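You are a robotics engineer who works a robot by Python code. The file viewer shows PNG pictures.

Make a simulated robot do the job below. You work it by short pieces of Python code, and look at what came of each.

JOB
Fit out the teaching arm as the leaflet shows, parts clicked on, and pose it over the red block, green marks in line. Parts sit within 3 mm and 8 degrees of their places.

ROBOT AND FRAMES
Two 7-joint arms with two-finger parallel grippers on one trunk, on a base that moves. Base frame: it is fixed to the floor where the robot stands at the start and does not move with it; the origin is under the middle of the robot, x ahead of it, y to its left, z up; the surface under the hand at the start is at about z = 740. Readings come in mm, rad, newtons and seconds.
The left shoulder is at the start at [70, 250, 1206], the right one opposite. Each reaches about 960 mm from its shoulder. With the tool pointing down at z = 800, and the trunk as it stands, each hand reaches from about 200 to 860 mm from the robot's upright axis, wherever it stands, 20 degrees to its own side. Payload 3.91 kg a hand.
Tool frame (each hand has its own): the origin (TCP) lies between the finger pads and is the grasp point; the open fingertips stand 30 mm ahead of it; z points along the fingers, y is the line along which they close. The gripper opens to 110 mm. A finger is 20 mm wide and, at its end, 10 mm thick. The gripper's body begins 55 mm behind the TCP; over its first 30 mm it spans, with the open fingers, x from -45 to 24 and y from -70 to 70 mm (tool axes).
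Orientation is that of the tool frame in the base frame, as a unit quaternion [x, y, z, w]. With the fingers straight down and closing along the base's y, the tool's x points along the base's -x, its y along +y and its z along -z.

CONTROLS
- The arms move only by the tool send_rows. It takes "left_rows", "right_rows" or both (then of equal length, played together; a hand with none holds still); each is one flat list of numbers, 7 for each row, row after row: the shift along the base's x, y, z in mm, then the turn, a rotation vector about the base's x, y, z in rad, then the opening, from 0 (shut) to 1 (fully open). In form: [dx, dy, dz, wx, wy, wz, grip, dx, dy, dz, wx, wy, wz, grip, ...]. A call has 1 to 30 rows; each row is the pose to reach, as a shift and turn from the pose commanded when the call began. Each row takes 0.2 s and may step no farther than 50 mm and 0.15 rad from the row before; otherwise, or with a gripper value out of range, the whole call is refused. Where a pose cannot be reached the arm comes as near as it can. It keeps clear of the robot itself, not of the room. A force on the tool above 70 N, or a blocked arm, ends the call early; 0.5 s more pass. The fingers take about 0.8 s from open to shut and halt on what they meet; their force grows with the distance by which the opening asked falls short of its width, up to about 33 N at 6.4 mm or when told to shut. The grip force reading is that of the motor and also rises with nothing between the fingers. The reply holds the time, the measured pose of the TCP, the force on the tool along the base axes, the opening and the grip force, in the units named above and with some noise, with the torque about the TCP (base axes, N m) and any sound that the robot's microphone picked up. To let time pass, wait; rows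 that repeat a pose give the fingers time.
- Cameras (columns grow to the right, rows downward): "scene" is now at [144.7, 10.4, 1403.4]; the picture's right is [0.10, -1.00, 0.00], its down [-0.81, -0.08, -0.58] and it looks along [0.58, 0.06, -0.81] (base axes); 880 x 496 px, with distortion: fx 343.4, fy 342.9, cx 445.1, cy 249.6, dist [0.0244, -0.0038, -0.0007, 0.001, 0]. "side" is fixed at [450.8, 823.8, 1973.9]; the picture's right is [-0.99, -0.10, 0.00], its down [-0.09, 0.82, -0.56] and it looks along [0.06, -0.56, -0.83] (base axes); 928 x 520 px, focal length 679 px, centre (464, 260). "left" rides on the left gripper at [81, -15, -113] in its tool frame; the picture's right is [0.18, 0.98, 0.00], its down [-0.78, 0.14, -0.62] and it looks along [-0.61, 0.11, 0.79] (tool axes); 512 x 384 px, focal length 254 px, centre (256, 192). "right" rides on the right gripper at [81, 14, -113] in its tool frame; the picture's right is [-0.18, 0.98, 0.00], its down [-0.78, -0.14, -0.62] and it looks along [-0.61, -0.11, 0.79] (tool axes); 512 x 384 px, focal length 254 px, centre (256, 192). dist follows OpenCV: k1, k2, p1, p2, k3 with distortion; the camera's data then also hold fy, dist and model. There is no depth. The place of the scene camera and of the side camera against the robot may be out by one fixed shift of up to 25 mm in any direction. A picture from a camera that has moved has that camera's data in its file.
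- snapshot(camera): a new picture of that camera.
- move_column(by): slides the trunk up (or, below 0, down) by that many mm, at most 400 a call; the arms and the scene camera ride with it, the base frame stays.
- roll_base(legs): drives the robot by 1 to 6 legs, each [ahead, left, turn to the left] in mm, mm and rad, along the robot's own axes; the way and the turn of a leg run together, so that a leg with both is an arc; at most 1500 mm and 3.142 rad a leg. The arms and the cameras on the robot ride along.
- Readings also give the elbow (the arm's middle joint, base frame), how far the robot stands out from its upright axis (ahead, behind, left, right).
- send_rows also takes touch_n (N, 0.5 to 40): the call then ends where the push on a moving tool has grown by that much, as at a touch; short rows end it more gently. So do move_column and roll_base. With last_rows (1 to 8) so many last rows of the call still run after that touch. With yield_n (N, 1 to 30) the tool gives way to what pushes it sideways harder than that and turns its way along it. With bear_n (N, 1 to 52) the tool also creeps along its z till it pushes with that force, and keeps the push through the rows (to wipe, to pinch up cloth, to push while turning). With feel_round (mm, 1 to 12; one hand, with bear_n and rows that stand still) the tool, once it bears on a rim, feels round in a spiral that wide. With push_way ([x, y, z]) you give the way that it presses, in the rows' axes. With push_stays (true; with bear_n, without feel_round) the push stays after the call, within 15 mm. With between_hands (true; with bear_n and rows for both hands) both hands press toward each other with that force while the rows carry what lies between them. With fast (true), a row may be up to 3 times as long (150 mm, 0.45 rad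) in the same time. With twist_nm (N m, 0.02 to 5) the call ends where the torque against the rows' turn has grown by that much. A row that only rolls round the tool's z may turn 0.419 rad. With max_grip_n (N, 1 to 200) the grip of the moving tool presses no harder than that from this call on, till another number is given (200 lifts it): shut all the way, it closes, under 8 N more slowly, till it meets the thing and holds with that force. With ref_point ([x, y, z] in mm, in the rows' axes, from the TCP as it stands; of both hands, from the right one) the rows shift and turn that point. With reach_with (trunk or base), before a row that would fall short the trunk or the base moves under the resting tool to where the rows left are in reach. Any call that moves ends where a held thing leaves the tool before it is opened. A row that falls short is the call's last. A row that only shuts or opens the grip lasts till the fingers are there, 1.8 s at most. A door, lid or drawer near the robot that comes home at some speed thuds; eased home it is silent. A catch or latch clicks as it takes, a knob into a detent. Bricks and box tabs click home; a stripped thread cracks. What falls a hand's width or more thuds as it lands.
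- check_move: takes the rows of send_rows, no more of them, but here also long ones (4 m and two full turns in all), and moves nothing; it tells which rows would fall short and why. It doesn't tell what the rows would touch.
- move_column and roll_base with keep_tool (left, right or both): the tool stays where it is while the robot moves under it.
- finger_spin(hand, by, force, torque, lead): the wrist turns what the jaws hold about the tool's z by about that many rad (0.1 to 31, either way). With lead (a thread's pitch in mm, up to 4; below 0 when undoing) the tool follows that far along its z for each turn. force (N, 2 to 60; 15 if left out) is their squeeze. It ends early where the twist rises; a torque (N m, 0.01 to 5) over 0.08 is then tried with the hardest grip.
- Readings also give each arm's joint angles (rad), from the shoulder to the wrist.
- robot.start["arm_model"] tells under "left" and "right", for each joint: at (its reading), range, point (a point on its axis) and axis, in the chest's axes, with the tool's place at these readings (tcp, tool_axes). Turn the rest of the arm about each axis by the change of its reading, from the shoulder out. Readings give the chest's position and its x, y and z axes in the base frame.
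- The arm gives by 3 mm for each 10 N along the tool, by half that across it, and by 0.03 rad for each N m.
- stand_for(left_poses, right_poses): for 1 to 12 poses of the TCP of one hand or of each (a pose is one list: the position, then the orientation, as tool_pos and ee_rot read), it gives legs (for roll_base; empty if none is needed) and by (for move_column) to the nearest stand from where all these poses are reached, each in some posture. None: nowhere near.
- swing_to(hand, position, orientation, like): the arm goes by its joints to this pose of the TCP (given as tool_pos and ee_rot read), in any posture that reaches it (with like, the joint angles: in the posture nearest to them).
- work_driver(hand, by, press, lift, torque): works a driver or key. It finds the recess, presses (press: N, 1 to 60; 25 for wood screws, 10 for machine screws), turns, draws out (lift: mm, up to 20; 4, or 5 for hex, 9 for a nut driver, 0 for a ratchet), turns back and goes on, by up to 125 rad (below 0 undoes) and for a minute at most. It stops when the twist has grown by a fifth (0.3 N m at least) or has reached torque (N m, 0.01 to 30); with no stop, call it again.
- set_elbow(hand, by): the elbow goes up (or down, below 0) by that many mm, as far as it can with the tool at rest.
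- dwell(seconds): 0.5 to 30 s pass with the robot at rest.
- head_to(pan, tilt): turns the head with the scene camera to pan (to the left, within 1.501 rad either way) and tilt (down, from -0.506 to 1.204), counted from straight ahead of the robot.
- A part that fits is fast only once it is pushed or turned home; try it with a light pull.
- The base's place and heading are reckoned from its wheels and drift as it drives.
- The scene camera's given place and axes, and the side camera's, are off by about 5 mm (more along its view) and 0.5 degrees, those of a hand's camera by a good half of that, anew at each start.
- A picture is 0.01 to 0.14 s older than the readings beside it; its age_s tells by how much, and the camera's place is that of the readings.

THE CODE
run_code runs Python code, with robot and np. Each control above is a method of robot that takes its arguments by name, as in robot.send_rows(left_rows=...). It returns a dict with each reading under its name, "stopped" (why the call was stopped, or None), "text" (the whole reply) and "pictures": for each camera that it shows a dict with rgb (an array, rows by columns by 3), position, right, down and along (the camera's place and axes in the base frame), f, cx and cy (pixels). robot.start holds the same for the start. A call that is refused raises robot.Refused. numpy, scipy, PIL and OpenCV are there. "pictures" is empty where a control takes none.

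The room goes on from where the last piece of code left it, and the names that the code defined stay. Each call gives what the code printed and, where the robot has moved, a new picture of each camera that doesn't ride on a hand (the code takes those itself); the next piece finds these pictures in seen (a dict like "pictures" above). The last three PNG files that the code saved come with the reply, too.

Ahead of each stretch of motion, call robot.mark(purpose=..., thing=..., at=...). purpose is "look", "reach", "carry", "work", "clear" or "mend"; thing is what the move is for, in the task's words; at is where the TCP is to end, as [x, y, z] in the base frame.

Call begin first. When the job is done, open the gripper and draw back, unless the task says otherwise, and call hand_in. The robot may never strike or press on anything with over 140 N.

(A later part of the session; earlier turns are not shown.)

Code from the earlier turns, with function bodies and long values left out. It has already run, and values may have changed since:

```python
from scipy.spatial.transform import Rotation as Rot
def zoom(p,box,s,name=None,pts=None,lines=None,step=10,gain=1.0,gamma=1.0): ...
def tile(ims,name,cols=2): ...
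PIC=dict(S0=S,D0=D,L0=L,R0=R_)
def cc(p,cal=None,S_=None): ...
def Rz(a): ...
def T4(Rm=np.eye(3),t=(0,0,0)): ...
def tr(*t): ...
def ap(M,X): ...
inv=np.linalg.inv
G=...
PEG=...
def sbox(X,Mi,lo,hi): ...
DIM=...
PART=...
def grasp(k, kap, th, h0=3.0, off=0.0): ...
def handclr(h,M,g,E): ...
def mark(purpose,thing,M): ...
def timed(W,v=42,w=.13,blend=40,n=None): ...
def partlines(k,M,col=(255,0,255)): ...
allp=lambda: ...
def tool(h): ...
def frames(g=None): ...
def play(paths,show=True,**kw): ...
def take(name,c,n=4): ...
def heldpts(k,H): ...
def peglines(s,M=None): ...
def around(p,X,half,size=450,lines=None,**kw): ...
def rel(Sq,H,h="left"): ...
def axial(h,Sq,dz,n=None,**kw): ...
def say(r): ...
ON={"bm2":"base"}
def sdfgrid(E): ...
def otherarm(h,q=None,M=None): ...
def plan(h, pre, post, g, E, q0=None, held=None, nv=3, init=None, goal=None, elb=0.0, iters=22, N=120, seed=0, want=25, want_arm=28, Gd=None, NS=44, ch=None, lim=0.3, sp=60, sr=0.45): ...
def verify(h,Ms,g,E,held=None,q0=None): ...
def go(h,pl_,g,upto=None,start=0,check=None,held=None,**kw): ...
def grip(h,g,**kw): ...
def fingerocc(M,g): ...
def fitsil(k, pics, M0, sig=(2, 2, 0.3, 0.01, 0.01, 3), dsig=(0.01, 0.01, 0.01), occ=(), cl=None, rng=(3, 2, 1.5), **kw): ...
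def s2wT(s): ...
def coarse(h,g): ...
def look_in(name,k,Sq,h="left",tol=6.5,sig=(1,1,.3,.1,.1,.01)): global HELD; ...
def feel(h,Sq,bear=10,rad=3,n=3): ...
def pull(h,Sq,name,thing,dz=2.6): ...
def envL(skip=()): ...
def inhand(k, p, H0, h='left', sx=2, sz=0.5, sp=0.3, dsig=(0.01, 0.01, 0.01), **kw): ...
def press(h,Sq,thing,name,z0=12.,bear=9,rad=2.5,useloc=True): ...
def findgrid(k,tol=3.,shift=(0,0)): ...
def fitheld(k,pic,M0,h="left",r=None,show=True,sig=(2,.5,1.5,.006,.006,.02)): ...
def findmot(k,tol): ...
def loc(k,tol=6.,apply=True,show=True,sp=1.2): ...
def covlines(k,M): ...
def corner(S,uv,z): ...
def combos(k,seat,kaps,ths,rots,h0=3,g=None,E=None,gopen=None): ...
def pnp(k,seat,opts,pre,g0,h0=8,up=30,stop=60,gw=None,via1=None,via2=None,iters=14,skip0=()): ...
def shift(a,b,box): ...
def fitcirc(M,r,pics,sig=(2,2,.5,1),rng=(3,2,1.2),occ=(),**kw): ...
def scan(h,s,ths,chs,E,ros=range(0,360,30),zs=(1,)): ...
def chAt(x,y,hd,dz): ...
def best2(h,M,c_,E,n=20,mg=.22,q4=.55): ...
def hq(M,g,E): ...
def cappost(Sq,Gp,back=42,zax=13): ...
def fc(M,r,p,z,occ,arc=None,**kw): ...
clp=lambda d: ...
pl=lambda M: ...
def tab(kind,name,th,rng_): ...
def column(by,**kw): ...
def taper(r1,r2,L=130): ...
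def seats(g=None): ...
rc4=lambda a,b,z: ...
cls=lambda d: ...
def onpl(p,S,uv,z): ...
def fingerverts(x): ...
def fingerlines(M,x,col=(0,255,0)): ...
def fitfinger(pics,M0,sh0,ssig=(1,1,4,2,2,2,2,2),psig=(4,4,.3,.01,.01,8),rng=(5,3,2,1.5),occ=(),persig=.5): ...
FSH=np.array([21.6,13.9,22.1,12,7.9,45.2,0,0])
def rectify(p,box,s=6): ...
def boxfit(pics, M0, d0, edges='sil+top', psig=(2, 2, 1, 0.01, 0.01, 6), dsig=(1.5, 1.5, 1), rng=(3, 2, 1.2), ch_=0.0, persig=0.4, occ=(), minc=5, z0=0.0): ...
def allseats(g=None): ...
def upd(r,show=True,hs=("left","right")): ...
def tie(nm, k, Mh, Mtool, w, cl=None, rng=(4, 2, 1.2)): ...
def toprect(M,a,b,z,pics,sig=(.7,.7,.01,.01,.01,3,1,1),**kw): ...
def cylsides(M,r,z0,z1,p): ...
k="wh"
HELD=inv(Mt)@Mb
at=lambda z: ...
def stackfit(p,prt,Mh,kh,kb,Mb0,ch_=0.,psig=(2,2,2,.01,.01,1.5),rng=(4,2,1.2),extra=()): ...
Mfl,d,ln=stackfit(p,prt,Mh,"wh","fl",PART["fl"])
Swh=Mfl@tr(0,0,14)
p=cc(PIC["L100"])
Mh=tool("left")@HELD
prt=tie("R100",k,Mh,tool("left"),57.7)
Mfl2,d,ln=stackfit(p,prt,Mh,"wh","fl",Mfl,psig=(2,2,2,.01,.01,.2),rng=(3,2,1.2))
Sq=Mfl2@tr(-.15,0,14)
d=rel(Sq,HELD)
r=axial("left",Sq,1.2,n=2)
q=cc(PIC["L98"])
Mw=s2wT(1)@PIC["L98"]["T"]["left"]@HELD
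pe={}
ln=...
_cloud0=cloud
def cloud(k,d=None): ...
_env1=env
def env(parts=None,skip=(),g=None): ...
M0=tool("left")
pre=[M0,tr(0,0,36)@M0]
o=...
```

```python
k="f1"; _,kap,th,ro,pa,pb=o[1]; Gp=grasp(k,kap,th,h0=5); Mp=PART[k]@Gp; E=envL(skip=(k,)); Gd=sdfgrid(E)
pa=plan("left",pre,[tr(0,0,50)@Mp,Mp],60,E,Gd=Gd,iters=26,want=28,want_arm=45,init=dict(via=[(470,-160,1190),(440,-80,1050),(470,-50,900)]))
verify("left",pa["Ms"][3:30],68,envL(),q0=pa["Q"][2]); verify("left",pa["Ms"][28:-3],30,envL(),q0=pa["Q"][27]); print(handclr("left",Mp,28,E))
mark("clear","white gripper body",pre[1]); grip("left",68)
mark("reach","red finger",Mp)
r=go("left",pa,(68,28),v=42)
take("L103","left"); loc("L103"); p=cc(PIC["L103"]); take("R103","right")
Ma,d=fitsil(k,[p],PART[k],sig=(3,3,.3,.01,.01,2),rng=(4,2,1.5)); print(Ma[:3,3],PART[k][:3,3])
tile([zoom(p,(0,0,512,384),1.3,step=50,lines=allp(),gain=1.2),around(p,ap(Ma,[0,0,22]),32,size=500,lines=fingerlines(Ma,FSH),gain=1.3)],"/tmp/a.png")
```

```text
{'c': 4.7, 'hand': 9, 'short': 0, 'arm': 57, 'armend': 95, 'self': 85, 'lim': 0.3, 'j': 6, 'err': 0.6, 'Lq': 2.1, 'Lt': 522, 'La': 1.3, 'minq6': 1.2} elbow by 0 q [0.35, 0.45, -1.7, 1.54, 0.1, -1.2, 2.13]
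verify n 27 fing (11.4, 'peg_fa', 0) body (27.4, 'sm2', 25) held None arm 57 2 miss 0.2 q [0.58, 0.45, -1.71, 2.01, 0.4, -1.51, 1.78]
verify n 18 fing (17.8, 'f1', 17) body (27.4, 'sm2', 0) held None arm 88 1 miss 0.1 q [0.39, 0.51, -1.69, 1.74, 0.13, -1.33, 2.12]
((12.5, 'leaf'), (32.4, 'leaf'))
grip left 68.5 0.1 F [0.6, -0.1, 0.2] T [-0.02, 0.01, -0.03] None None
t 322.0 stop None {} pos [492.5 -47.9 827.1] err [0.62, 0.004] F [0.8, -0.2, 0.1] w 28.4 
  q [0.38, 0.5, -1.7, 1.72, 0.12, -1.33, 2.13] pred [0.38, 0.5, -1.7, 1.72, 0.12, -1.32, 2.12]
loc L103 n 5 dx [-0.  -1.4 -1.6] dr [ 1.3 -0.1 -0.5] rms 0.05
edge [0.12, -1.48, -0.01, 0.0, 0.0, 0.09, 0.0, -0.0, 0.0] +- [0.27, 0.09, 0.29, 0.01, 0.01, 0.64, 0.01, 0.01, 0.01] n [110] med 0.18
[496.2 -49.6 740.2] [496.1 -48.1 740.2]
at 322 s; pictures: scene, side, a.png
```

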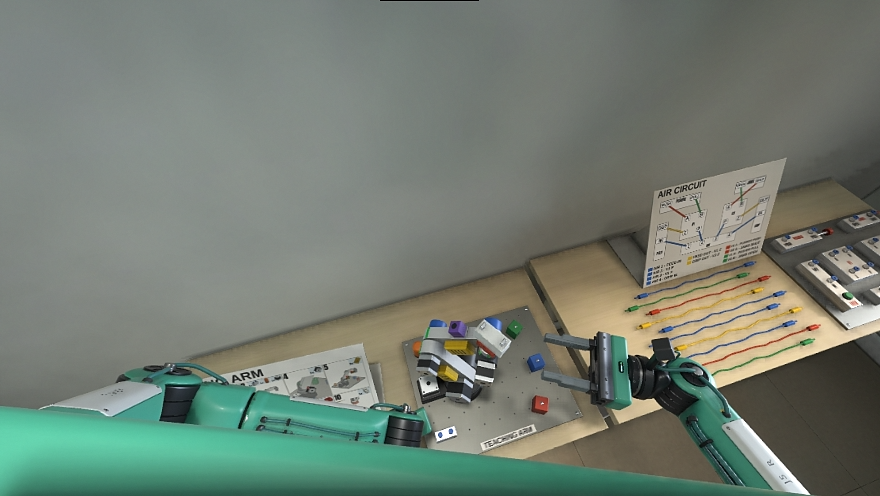

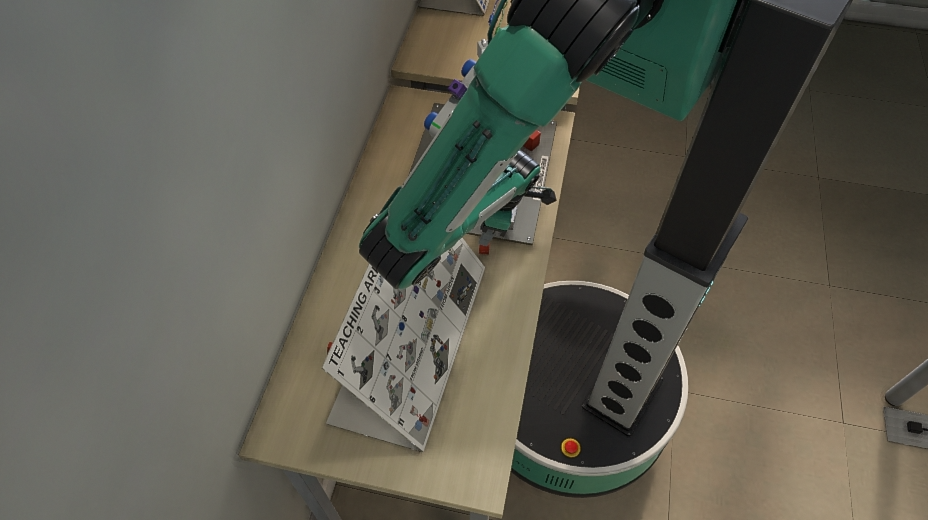

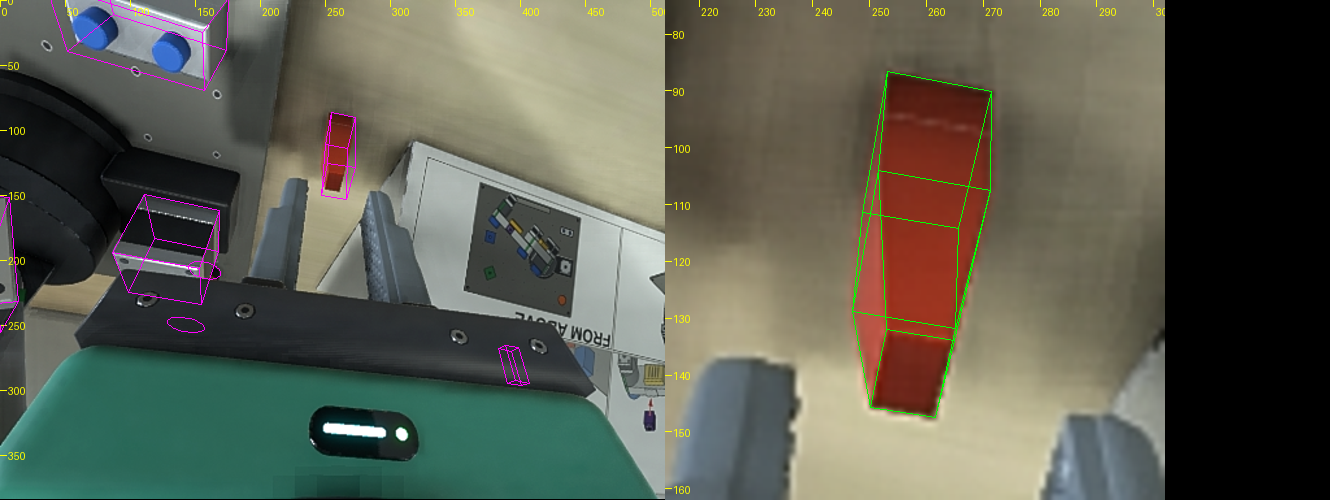

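```python
PART[k]=Ma; Mp=Ma@Gp
mark("reach","red finger",Mp)
r=play({"left":(timed([tool("left"),tr(0,0,25)@Mp,Mp],v=18,n=5),28)},show=False); say(r); print(tool("left")[:3,3]-Mp[:3,3],r["left_wrist_force"])
r=grip("left",0)
take("L104","left"); loc("L104"); p=cc(PIC["L104"]); Mt=tool("left"); H0=inv(Mt)@Ma; print(H0[:3,3]); H0[1,3]=.15
HELD=inhand(k,p,H0,sx=2,sz=.5); print(inv(Gp)[:3,3],np.degrees(Rot.from_matrix((Gp@HELD)[:3,:3]).as_rotvec()))
around(p,ap(Ma,[0,0,22]),32,size=600,lines=fingerlines(Mt@HELD,FSH),gain=1.5,name="/tmp/a.png")
Sq=allseats()["fb"].copy(); at=lambda z:Sq@tr(0,0,z)@inv(HELD); hp=heldpts(k,HELD); res=[]
for sd in(0,1):
    b=plan("left",[Mt,tr(0,0,25)@Mt],[at(32),at(1)],14,E,Gd=Gd,held=hp,iters=26,seed=sd,want=30,want_arm=42,init=dict(via=[(470,-50,900),(450,-110,1100),(500,-210,1230)])); n=len(b["Ms"])-b["npost"]; verify("left",b["Ms"][3:n],14,E,hp,q0=b["Q"][2]); res.append(b)
p2=min(res,key=lambda a:a["c"])
```

```text
t 323.5 heard None stop 
[ 0.9 -0.2 -0.4] [-0.3, 0.7, -0.3]
grip left 13.2 33.1 F [-0.5, 0.0, -0.7] T [0.0, 0.02, 0.03] None None
loc L104 n 3 dx [-0.2 -1.5 -0.7] dr [ 0.8 -1.4  1.3] rms 0.15
[ 4.3  0.6 35.5]
edge [-0.41, -0.03, -0.13, 0.03, -0.0, -0.01, 0.0, 0.0, -0.0] +- [0.39, 0.12, 0.37, 0.1, 0.29, 0.15, 0.01, 0.01, 0.01] n [80] med 0.16
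held [ 4.7  0.1 35.5] was [ 4.3  0.1 35.5] dim [21.6 13.9 45.3]
[ 4.9  0.  36.4] [-0.1  0.1  0.2]
{'c': 4.9, 'hand': 22, 'short': 0, 'arm': 44, 'armend': 52, 'self': 101, 'lim': 0.3, 'j': 4, 'err': 0.4, 'Lq': 2.2, 'Lt': 540, 'La': 1.4, 'minq6': 1.23} elbow by 0 q [1.08, 0.3, -1.56, 2.17, 0.87, -1.61, 1.15]
verify n 44 fing (24.7, 'leaf', 0) body (30.2, 'sm2', 17) held (22.0, 'peg_fb', 43) arm 44 41 miss 0.2 q [1.11, 0.29, -1.51, 2.2, 0.94, -1.66, 1.16]
{'c': 4.9, 'hand': 22, 'short': 0, 'arm': 44, 'armend': 51, 'self': 106, 'lim': 0.3, 'j': 4, 'err': 0.4, 'Lq': 2.2, 'Lt': 539, 'La': 1.4, 'minq6': 1.23} elbow by 0 q [1.08, 0.3, -1.56, 2.17, 0.87, -1.61, 1.15]
verify n 44 fing (24.7, 'leaf', 0) body (29.7, 'sm2', 20) held (22.0, 'peg_fb', 43) arm 44 41 miss 0.2 q [1.12, 0.29, -1.51, 2.2, 0.94, -1.66, 1.16]
at 324 s; pictures: scene, side, a.png
```

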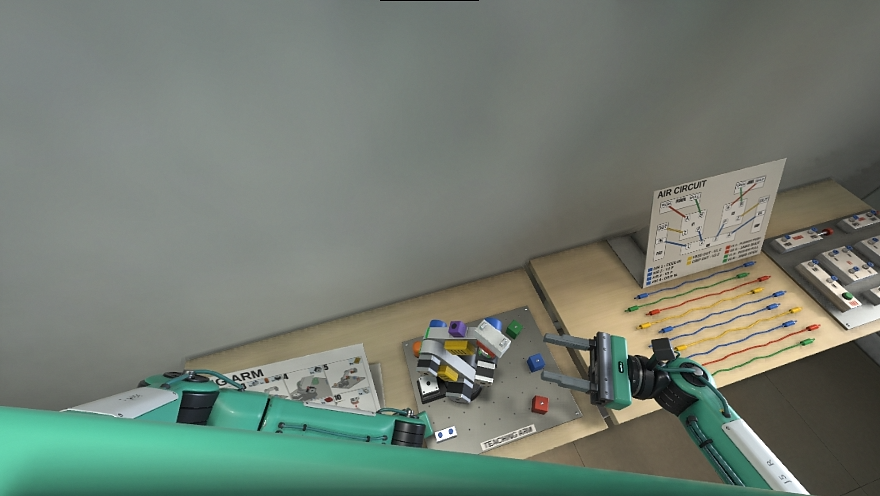

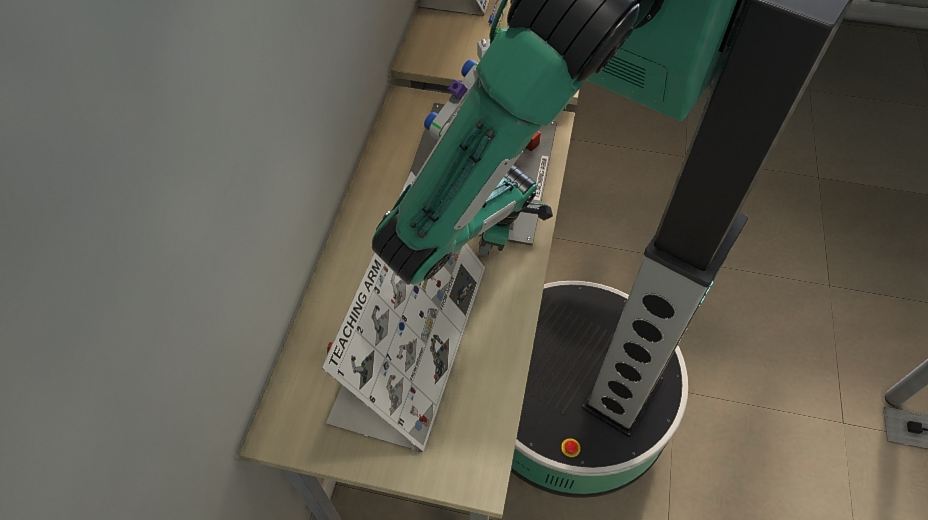

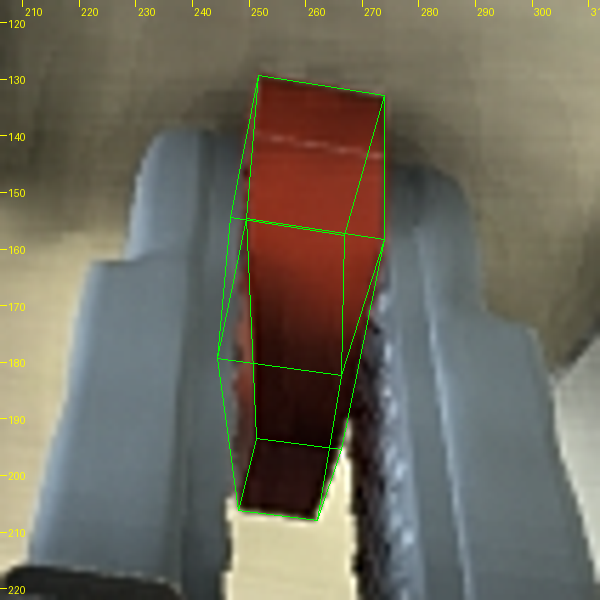

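```python
mark("carry","red finger",at(1))
r=go("left",p2,0,v=42)
take("L105","left"); p=cc(PIC["L105"]); take("R105","right"); pr=cc(PIC["R105"])
H2=inhand(k,p,HELD,sx=1,sz=.4)
Mh=tool("left")@HELD; prt=tie("R105",k,Mh,tool("left"),13.9)
Mwh,d,ln=stackfit(p,prt,Mh,k,"wh",PART["wh"],ch_=1.,extra=fingerocc(tool("left"),13.9)); print((inv(PART["wh"])@Mwh)[:3,3])
rel_b=inv(PART["wh"])@allseats()["fb"]; rel_b[2,3]=30; Sq=Mwh@rel_b; G["ph"]=9.0
tile([around(prt,ap(Sq,[0,0,10]),55,size=700,lines=ln+fingerlines(Mh,FSH,(255,0,255))+peglines("fb",Sq)[1:]),around(p,ap(Sq,[0,0,0]),45,size=700,gain=1.2,lines=ln+peglines("fb",Sq)[1:]+fingerlines(Mh,FSH,(255,0,255)))],"/tmp/b.png")
```

```text
t 328.3 stop None {} pos [ 523.9 -234.4 1208. ] err [1.578, 0.003] F [-0.1, 1.3, 0.0] w 13.3 
  q [1.12, 0.29, -1.51, 2.21, 0.94, -1.67, 1.17] pred [1.11, 0.29, -1.51, 2.2, 0.94, -1.66, 1.16]
edge [0.13, 0.06, -0.03, 0.01, -0.01, -0.02, -0.0, 0.0, -0.0] +- [0.33, 0.12, 0.31, 0.1, 0.29, 0.15, 0.01, 0.01, 0.01] n [82] med 0.16
held [ 4.6  0.2 35.6] was [ 4.7  0.1 35.5] dim [21.6 13.9 45.3]
edge [0.72, 0.69, -0.88, 0.0, -0.0, 0.0, -0.0, -0.0, 0.0] +- [1.27, 2.05, 0.17, 0.01, 0.01, 0.01, 0.01, 0.01, 0.01] n [29] med 0.14
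tie [ 0.8 -0.6 -0.9]
boxfit [ 0.4  0.2  2.1 -0.  -0.   0.9] dim [57.7 25.8 30. ] n [211, 156]
[0.4 0.2 2.1]
at 328 s; pictures: scene, side, b.png
```

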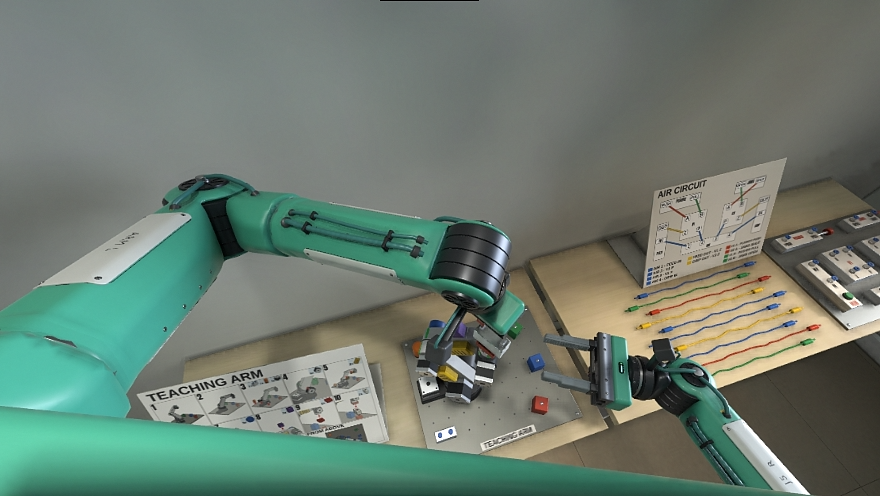

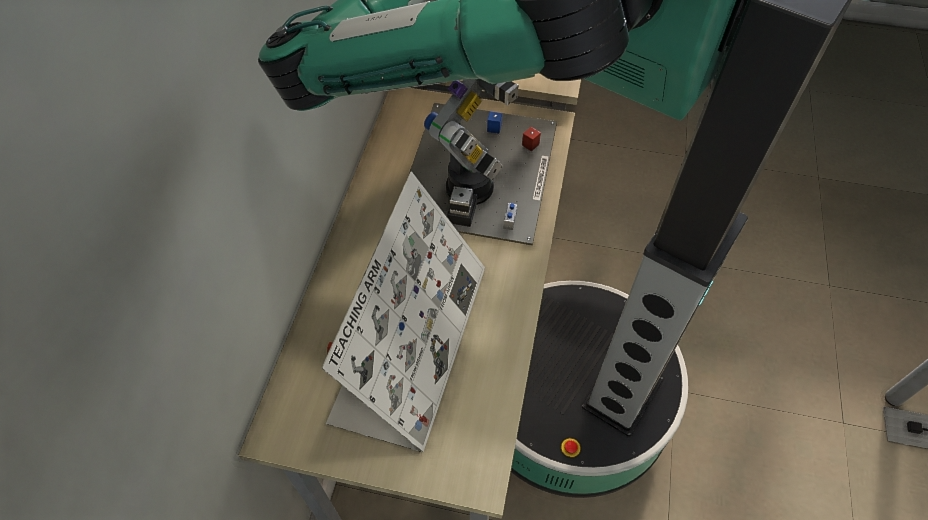

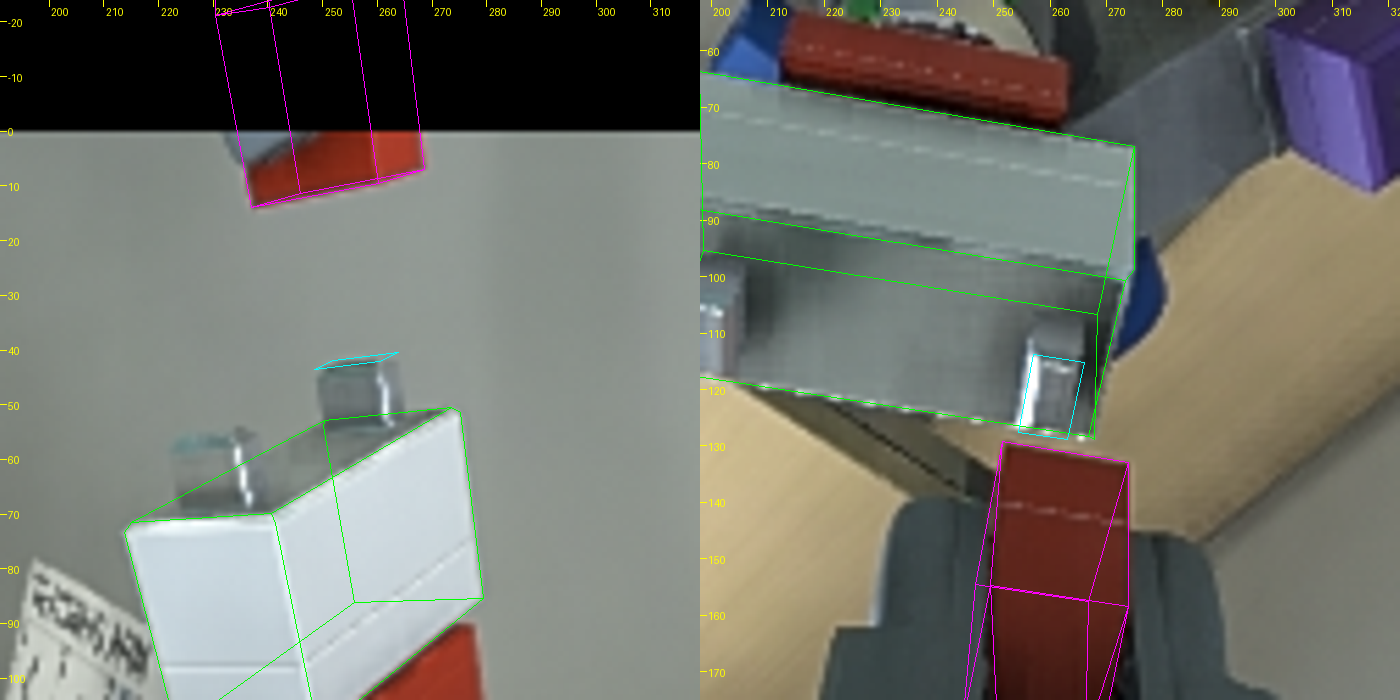

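```python
import inspect
print(tool("left").round(3)); print(Sq.round(3)); print(HELD.round(3))
```

```text
[[  -0.4    0.9    0.1  523.9]
 [   0.9    0.4   -0.2 -234.4]
 [  -0.2   -0.    -1.  1208. ]
 [   0.     0.     0.     1. ]]
[[   0.4    0.9    0.   524.5]
 [  -0.9    0.4    0.  -237.3]
 [   0.    -0.     1.  1141.3]
 [   0.     0.     0.     1. ]]
[[-1.   0.  -0.2  4.7]
 [ 0.   1.   0.   0.1]
 [ 0.2  0.  -1.  35.5]
 [ 0.   0.   0.   1. ]]
at 328 s; pictures: none, as the robot has not moved
```

```python
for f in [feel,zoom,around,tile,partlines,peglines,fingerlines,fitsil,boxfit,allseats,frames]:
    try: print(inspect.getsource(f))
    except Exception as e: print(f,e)
print([n for n in PIC][-10:])
mark("carry","red finger",at(15))
r=play({"left":(timed([tool("left"),at(15)],v=12,n=4),None)})
p=take("L200","left"); take("R200","right")
Mh=tool("left")@HELD; prt=tie("R200",k,Mh,tool("left"),13.9)
Mwh2,d,ln=stackfit(p,prt,Mh,k,"wh",Mwh,ch_=1.,psig=(2,2,2,.01,.01,.2),extra=fingerocc(tool("left"),13.9))
print((inv(Mwh)@Mwh2).round(2)); Sq2=Mwh2@rel_b; rel(Sq2,HELD)
```

```text
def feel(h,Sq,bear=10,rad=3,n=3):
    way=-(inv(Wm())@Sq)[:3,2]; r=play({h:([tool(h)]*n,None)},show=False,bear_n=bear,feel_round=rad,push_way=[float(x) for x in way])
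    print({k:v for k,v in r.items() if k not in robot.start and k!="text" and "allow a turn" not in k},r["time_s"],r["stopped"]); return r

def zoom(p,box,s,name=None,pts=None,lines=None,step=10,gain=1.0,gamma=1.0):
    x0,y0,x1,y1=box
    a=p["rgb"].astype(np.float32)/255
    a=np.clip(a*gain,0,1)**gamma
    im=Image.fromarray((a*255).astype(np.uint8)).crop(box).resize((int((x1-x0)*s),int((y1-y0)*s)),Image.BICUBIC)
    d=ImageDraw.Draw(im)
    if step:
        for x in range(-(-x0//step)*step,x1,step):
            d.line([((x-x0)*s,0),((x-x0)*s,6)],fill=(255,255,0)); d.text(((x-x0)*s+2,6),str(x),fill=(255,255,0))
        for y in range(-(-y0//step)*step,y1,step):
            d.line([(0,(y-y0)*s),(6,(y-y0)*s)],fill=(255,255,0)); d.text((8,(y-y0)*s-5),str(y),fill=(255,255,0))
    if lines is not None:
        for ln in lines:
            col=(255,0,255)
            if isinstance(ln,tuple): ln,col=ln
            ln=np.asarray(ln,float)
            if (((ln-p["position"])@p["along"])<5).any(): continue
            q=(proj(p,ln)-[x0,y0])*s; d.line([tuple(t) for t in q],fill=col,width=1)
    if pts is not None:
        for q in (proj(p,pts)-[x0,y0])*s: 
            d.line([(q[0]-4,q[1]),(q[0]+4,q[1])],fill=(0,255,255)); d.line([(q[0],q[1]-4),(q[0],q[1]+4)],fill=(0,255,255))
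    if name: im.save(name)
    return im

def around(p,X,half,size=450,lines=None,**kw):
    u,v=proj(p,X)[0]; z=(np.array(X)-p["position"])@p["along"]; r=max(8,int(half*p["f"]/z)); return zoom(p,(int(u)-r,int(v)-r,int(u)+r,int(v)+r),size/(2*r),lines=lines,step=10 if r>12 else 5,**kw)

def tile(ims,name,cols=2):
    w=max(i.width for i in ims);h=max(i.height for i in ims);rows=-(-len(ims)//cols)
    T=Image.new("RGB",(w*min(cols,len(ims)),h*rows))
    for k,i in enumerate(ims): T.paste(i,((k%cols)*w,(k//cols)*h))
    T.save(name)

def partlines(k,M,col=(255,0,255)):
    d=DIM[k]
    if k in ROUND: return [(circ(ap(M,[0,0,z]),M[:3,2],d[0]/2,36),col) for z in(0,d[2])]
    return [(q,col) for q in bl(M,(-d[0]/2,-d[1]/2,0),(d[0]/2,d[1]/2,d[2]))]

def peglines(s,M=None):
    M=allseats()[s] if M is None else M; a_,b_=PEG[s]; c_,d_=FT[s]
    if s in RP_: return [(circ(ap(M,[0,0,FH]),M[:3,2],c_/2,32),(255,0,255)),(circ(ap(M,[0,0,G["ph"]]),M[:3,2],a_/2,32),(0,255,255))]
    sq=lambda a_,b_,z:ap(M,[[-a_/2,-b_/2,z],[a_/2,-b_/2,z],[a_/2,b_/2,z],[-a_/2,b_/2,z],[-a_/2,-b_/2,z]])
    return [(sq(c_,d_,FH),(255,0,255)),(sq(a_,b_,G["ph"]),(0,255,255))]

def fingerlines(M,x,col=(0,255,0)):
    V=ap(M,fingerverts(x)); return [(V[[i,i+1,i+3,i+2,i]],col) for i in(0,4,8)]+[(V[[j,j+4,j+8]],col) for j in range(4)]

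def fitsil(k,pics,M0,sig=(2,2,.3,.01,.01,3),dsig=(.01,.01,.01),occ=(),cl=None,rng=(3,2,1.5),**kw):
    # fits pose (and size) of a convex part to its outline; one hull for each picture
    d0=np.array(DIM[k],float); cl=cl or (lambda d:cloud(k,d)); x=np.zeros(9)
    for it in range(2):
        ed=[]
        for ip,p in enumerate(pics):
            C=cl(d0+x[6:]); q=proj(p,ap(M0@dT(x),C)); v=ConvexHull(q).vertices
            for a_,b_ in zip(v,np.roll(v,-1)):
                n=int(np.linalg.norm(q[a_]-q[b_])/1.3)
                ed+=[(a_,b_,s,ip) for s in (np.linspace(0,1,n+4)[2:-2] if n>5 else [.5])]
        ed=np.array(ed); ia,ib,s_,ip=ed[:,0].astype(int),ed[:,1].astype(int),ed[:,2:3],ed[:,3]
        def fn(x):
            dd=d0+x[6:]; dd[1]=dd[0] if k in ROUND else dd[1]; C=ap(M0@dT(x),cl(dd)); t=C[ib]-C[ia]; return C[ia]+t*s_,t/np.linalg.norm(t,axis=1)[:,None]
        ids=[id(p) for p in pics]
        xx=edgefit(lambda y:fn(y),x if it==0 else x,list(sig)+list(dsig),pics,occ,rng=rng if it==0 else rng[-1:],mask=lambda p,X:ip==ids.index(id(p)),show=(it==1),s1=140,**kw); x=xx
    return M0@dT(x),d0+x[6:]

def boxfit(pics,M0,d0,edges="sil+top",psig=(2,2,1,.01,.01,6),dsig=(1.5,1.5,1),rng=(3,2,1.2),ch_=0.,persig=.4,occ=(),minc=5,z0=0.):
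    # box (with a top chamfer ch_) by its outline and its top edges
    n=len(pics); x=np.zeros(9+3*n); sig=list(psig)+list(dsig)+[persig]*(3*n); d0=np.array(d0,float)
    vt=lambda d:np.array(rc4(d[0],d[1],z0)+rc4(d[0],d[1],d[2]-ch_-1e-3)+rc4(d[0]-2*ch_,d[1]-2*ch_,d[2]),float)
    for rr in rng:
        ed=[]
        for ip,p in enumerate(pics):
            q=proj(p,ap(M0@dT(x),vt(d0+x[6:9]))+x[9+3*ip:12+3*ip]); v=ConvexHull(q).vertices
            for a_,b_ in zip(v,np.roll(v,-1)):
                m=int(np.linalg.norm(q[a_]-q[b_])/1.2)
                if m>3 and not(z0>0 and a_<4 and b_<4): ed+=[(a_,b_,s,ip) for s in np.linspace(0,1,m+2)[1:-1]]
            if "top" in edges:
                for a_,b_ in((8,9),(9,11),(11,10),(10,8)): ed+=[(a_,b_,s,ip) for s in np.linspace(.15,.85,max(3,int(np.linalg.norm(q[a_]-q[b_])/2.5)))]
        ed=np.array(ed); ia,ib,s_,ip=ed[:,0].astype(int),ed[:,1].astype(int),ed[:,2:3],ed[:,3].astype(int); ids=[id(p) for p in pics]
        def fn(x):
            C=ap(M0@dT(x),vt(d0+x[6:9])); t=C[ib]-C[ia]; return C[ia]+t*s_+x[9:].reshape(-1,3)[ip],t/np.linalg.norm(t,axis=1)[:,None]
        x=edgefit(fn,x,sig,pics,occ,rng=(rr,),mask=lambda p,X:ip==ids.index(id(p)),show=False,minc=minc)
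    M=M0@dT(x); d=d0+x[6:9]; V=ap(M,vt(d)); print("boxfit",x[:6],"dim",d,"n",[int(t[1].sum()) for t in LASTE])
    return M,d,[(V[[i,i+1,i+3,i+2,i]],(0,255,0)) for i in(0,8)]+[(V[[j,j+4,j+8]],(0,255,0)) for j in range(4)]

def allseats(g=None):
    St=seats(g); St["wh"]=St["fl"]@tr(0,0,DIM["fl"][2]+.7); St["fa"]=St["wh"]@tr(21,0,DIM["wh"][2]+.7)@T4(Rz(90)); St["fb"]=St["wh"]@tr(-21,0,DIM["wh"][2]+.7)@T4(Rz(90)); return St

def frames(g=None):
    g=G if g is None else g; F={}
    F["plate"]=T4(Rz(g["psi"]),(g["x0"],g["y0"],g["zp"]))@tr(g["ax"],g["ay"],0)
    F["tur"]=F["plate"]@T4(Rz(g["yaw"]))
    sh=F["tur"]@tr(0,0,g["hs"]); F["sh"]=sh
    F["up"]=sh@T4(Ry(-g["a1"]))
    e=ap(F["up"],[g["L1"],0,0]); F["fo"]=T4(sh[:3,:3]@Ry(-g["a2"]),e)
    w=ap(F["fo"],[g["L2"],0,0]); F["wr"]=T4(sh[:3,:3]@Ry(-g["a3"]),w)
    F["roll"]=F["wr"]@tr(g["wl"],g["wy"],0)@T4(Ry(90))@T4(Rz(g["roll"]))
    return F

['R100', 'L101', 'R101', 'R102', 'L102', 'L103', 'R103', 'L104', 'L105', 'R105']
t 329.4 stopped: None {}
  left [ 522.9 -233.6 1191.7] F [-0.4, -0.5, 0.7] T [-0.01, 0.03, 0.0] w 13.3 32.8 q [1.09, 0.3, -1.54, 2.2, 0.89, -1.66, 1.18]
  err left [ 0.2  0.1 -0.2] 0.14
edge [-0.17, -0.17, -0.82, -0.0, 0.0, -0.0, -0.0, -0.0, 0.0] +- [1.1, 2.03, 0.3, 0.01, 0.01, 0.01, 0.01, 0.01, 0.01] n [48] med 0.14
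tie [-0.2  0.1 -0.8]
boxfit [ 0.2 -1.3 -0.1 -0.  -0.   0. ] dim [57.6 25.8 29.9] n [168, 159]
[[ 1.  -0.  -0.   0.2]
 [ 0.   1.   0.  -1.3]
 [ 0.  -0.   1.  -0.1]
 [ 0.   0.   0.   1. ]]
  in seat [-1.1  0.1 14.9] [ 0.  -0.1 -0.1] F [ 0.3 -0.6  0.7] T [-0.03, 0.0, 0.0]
at 329 s; pictures: scene, side
```

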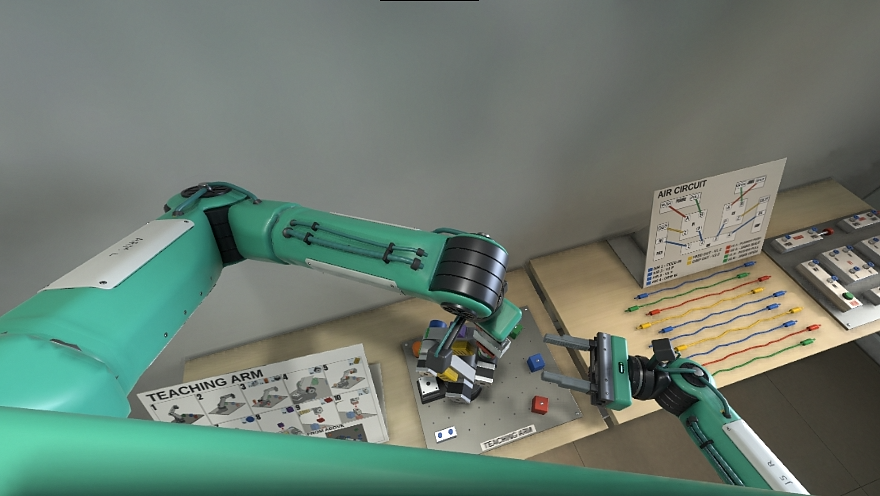

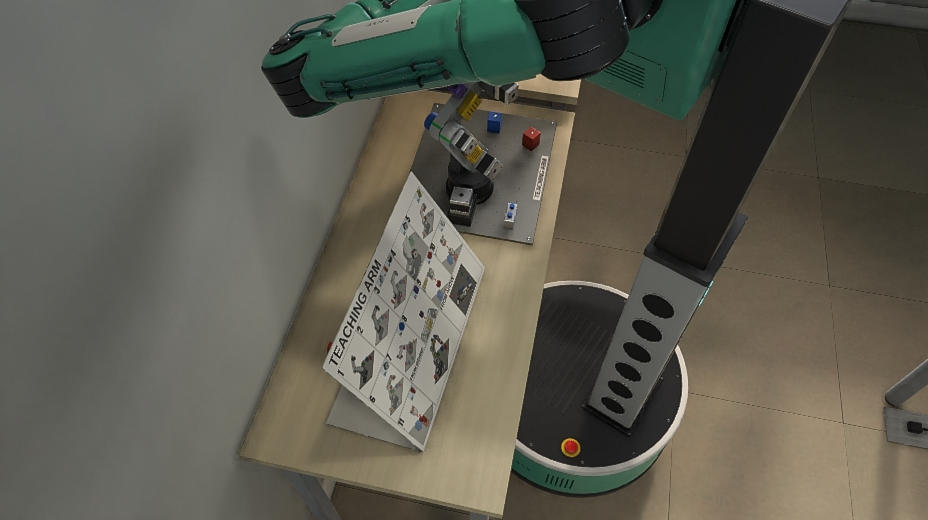

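```python
Mh=tool("left")@HELD
ims=[]
for q in (p,prt):
    ims.append(around(q,ap(Sq2,[0,0,8]),45,size=600,lines=None))
    ims.append(around(q,ap(Sq2,[0,0,8]),45,size=600,lines=ln+partlines(k,Mh,(255,255,0))+peglines("fb",Sq2)))
tile(ims,"a.png",2)
```

```text
at 329 s; pictures: a.png
```

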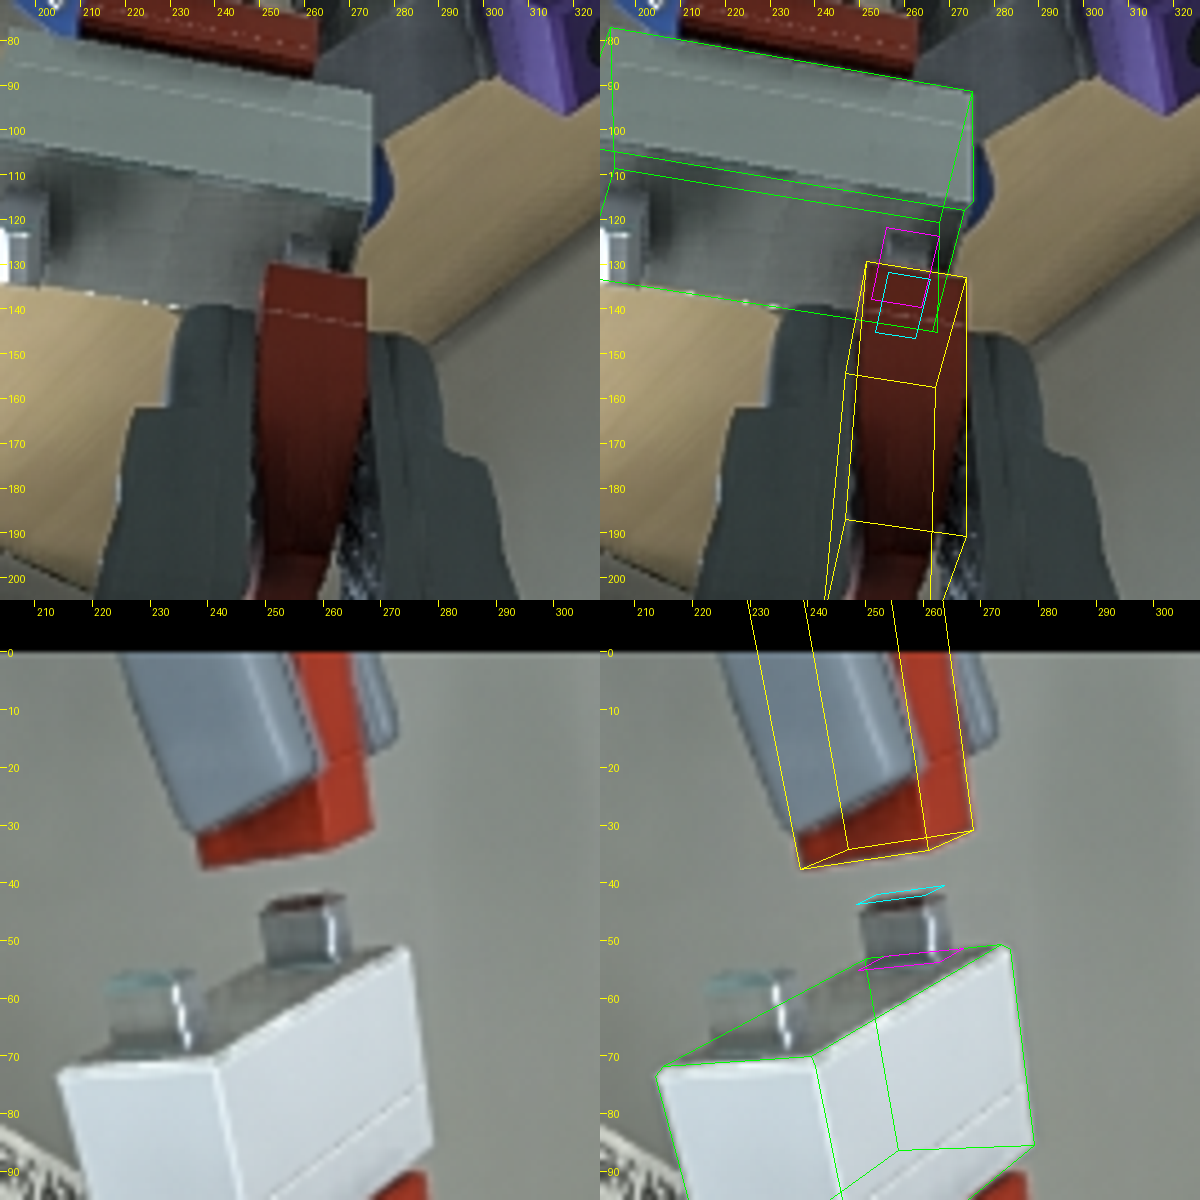

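```python
Mwh=Mwh2; Sq=Sq2
r=press("left",Sq,"red finger","L201",z0=11,bear=5,useloc=False)
q=take("R201","right"); p=cc(PIC["L201"])
Mh=tool("left")@HELD
tile([around(p,ap(Sq,[0,0,8]),45,size=600),around(q,ap(Sq,[0,0,8]),45,size=600)],"a.png",2)
```

```text
>>> HEARD snap at 332.9
{'left_mean force': [0.03, 0.35, 1.63], 'right_mean force': [-0.06, -0.26, -0.06], 'the left tool went since the first touch': [0.2, -0.1, -0.7], 'heard': 'snap', 'stopped in row 2 (left hand)': 'it sank and bears again, or is held from two sides; the commanded pose is now the measured one'} 332.9 stopped in row 2 (left hand): it sank and bears again, or is held from two sides; the commanded pose is now the measured one
  in seat [-0.8  1.   1.1] [-0.2  0.5 -0.1] F [-1.3 -1.4 -0.7] T [0.04, 0.05, 0.03]
at 333 s; pictures: scene, side, a.png
```

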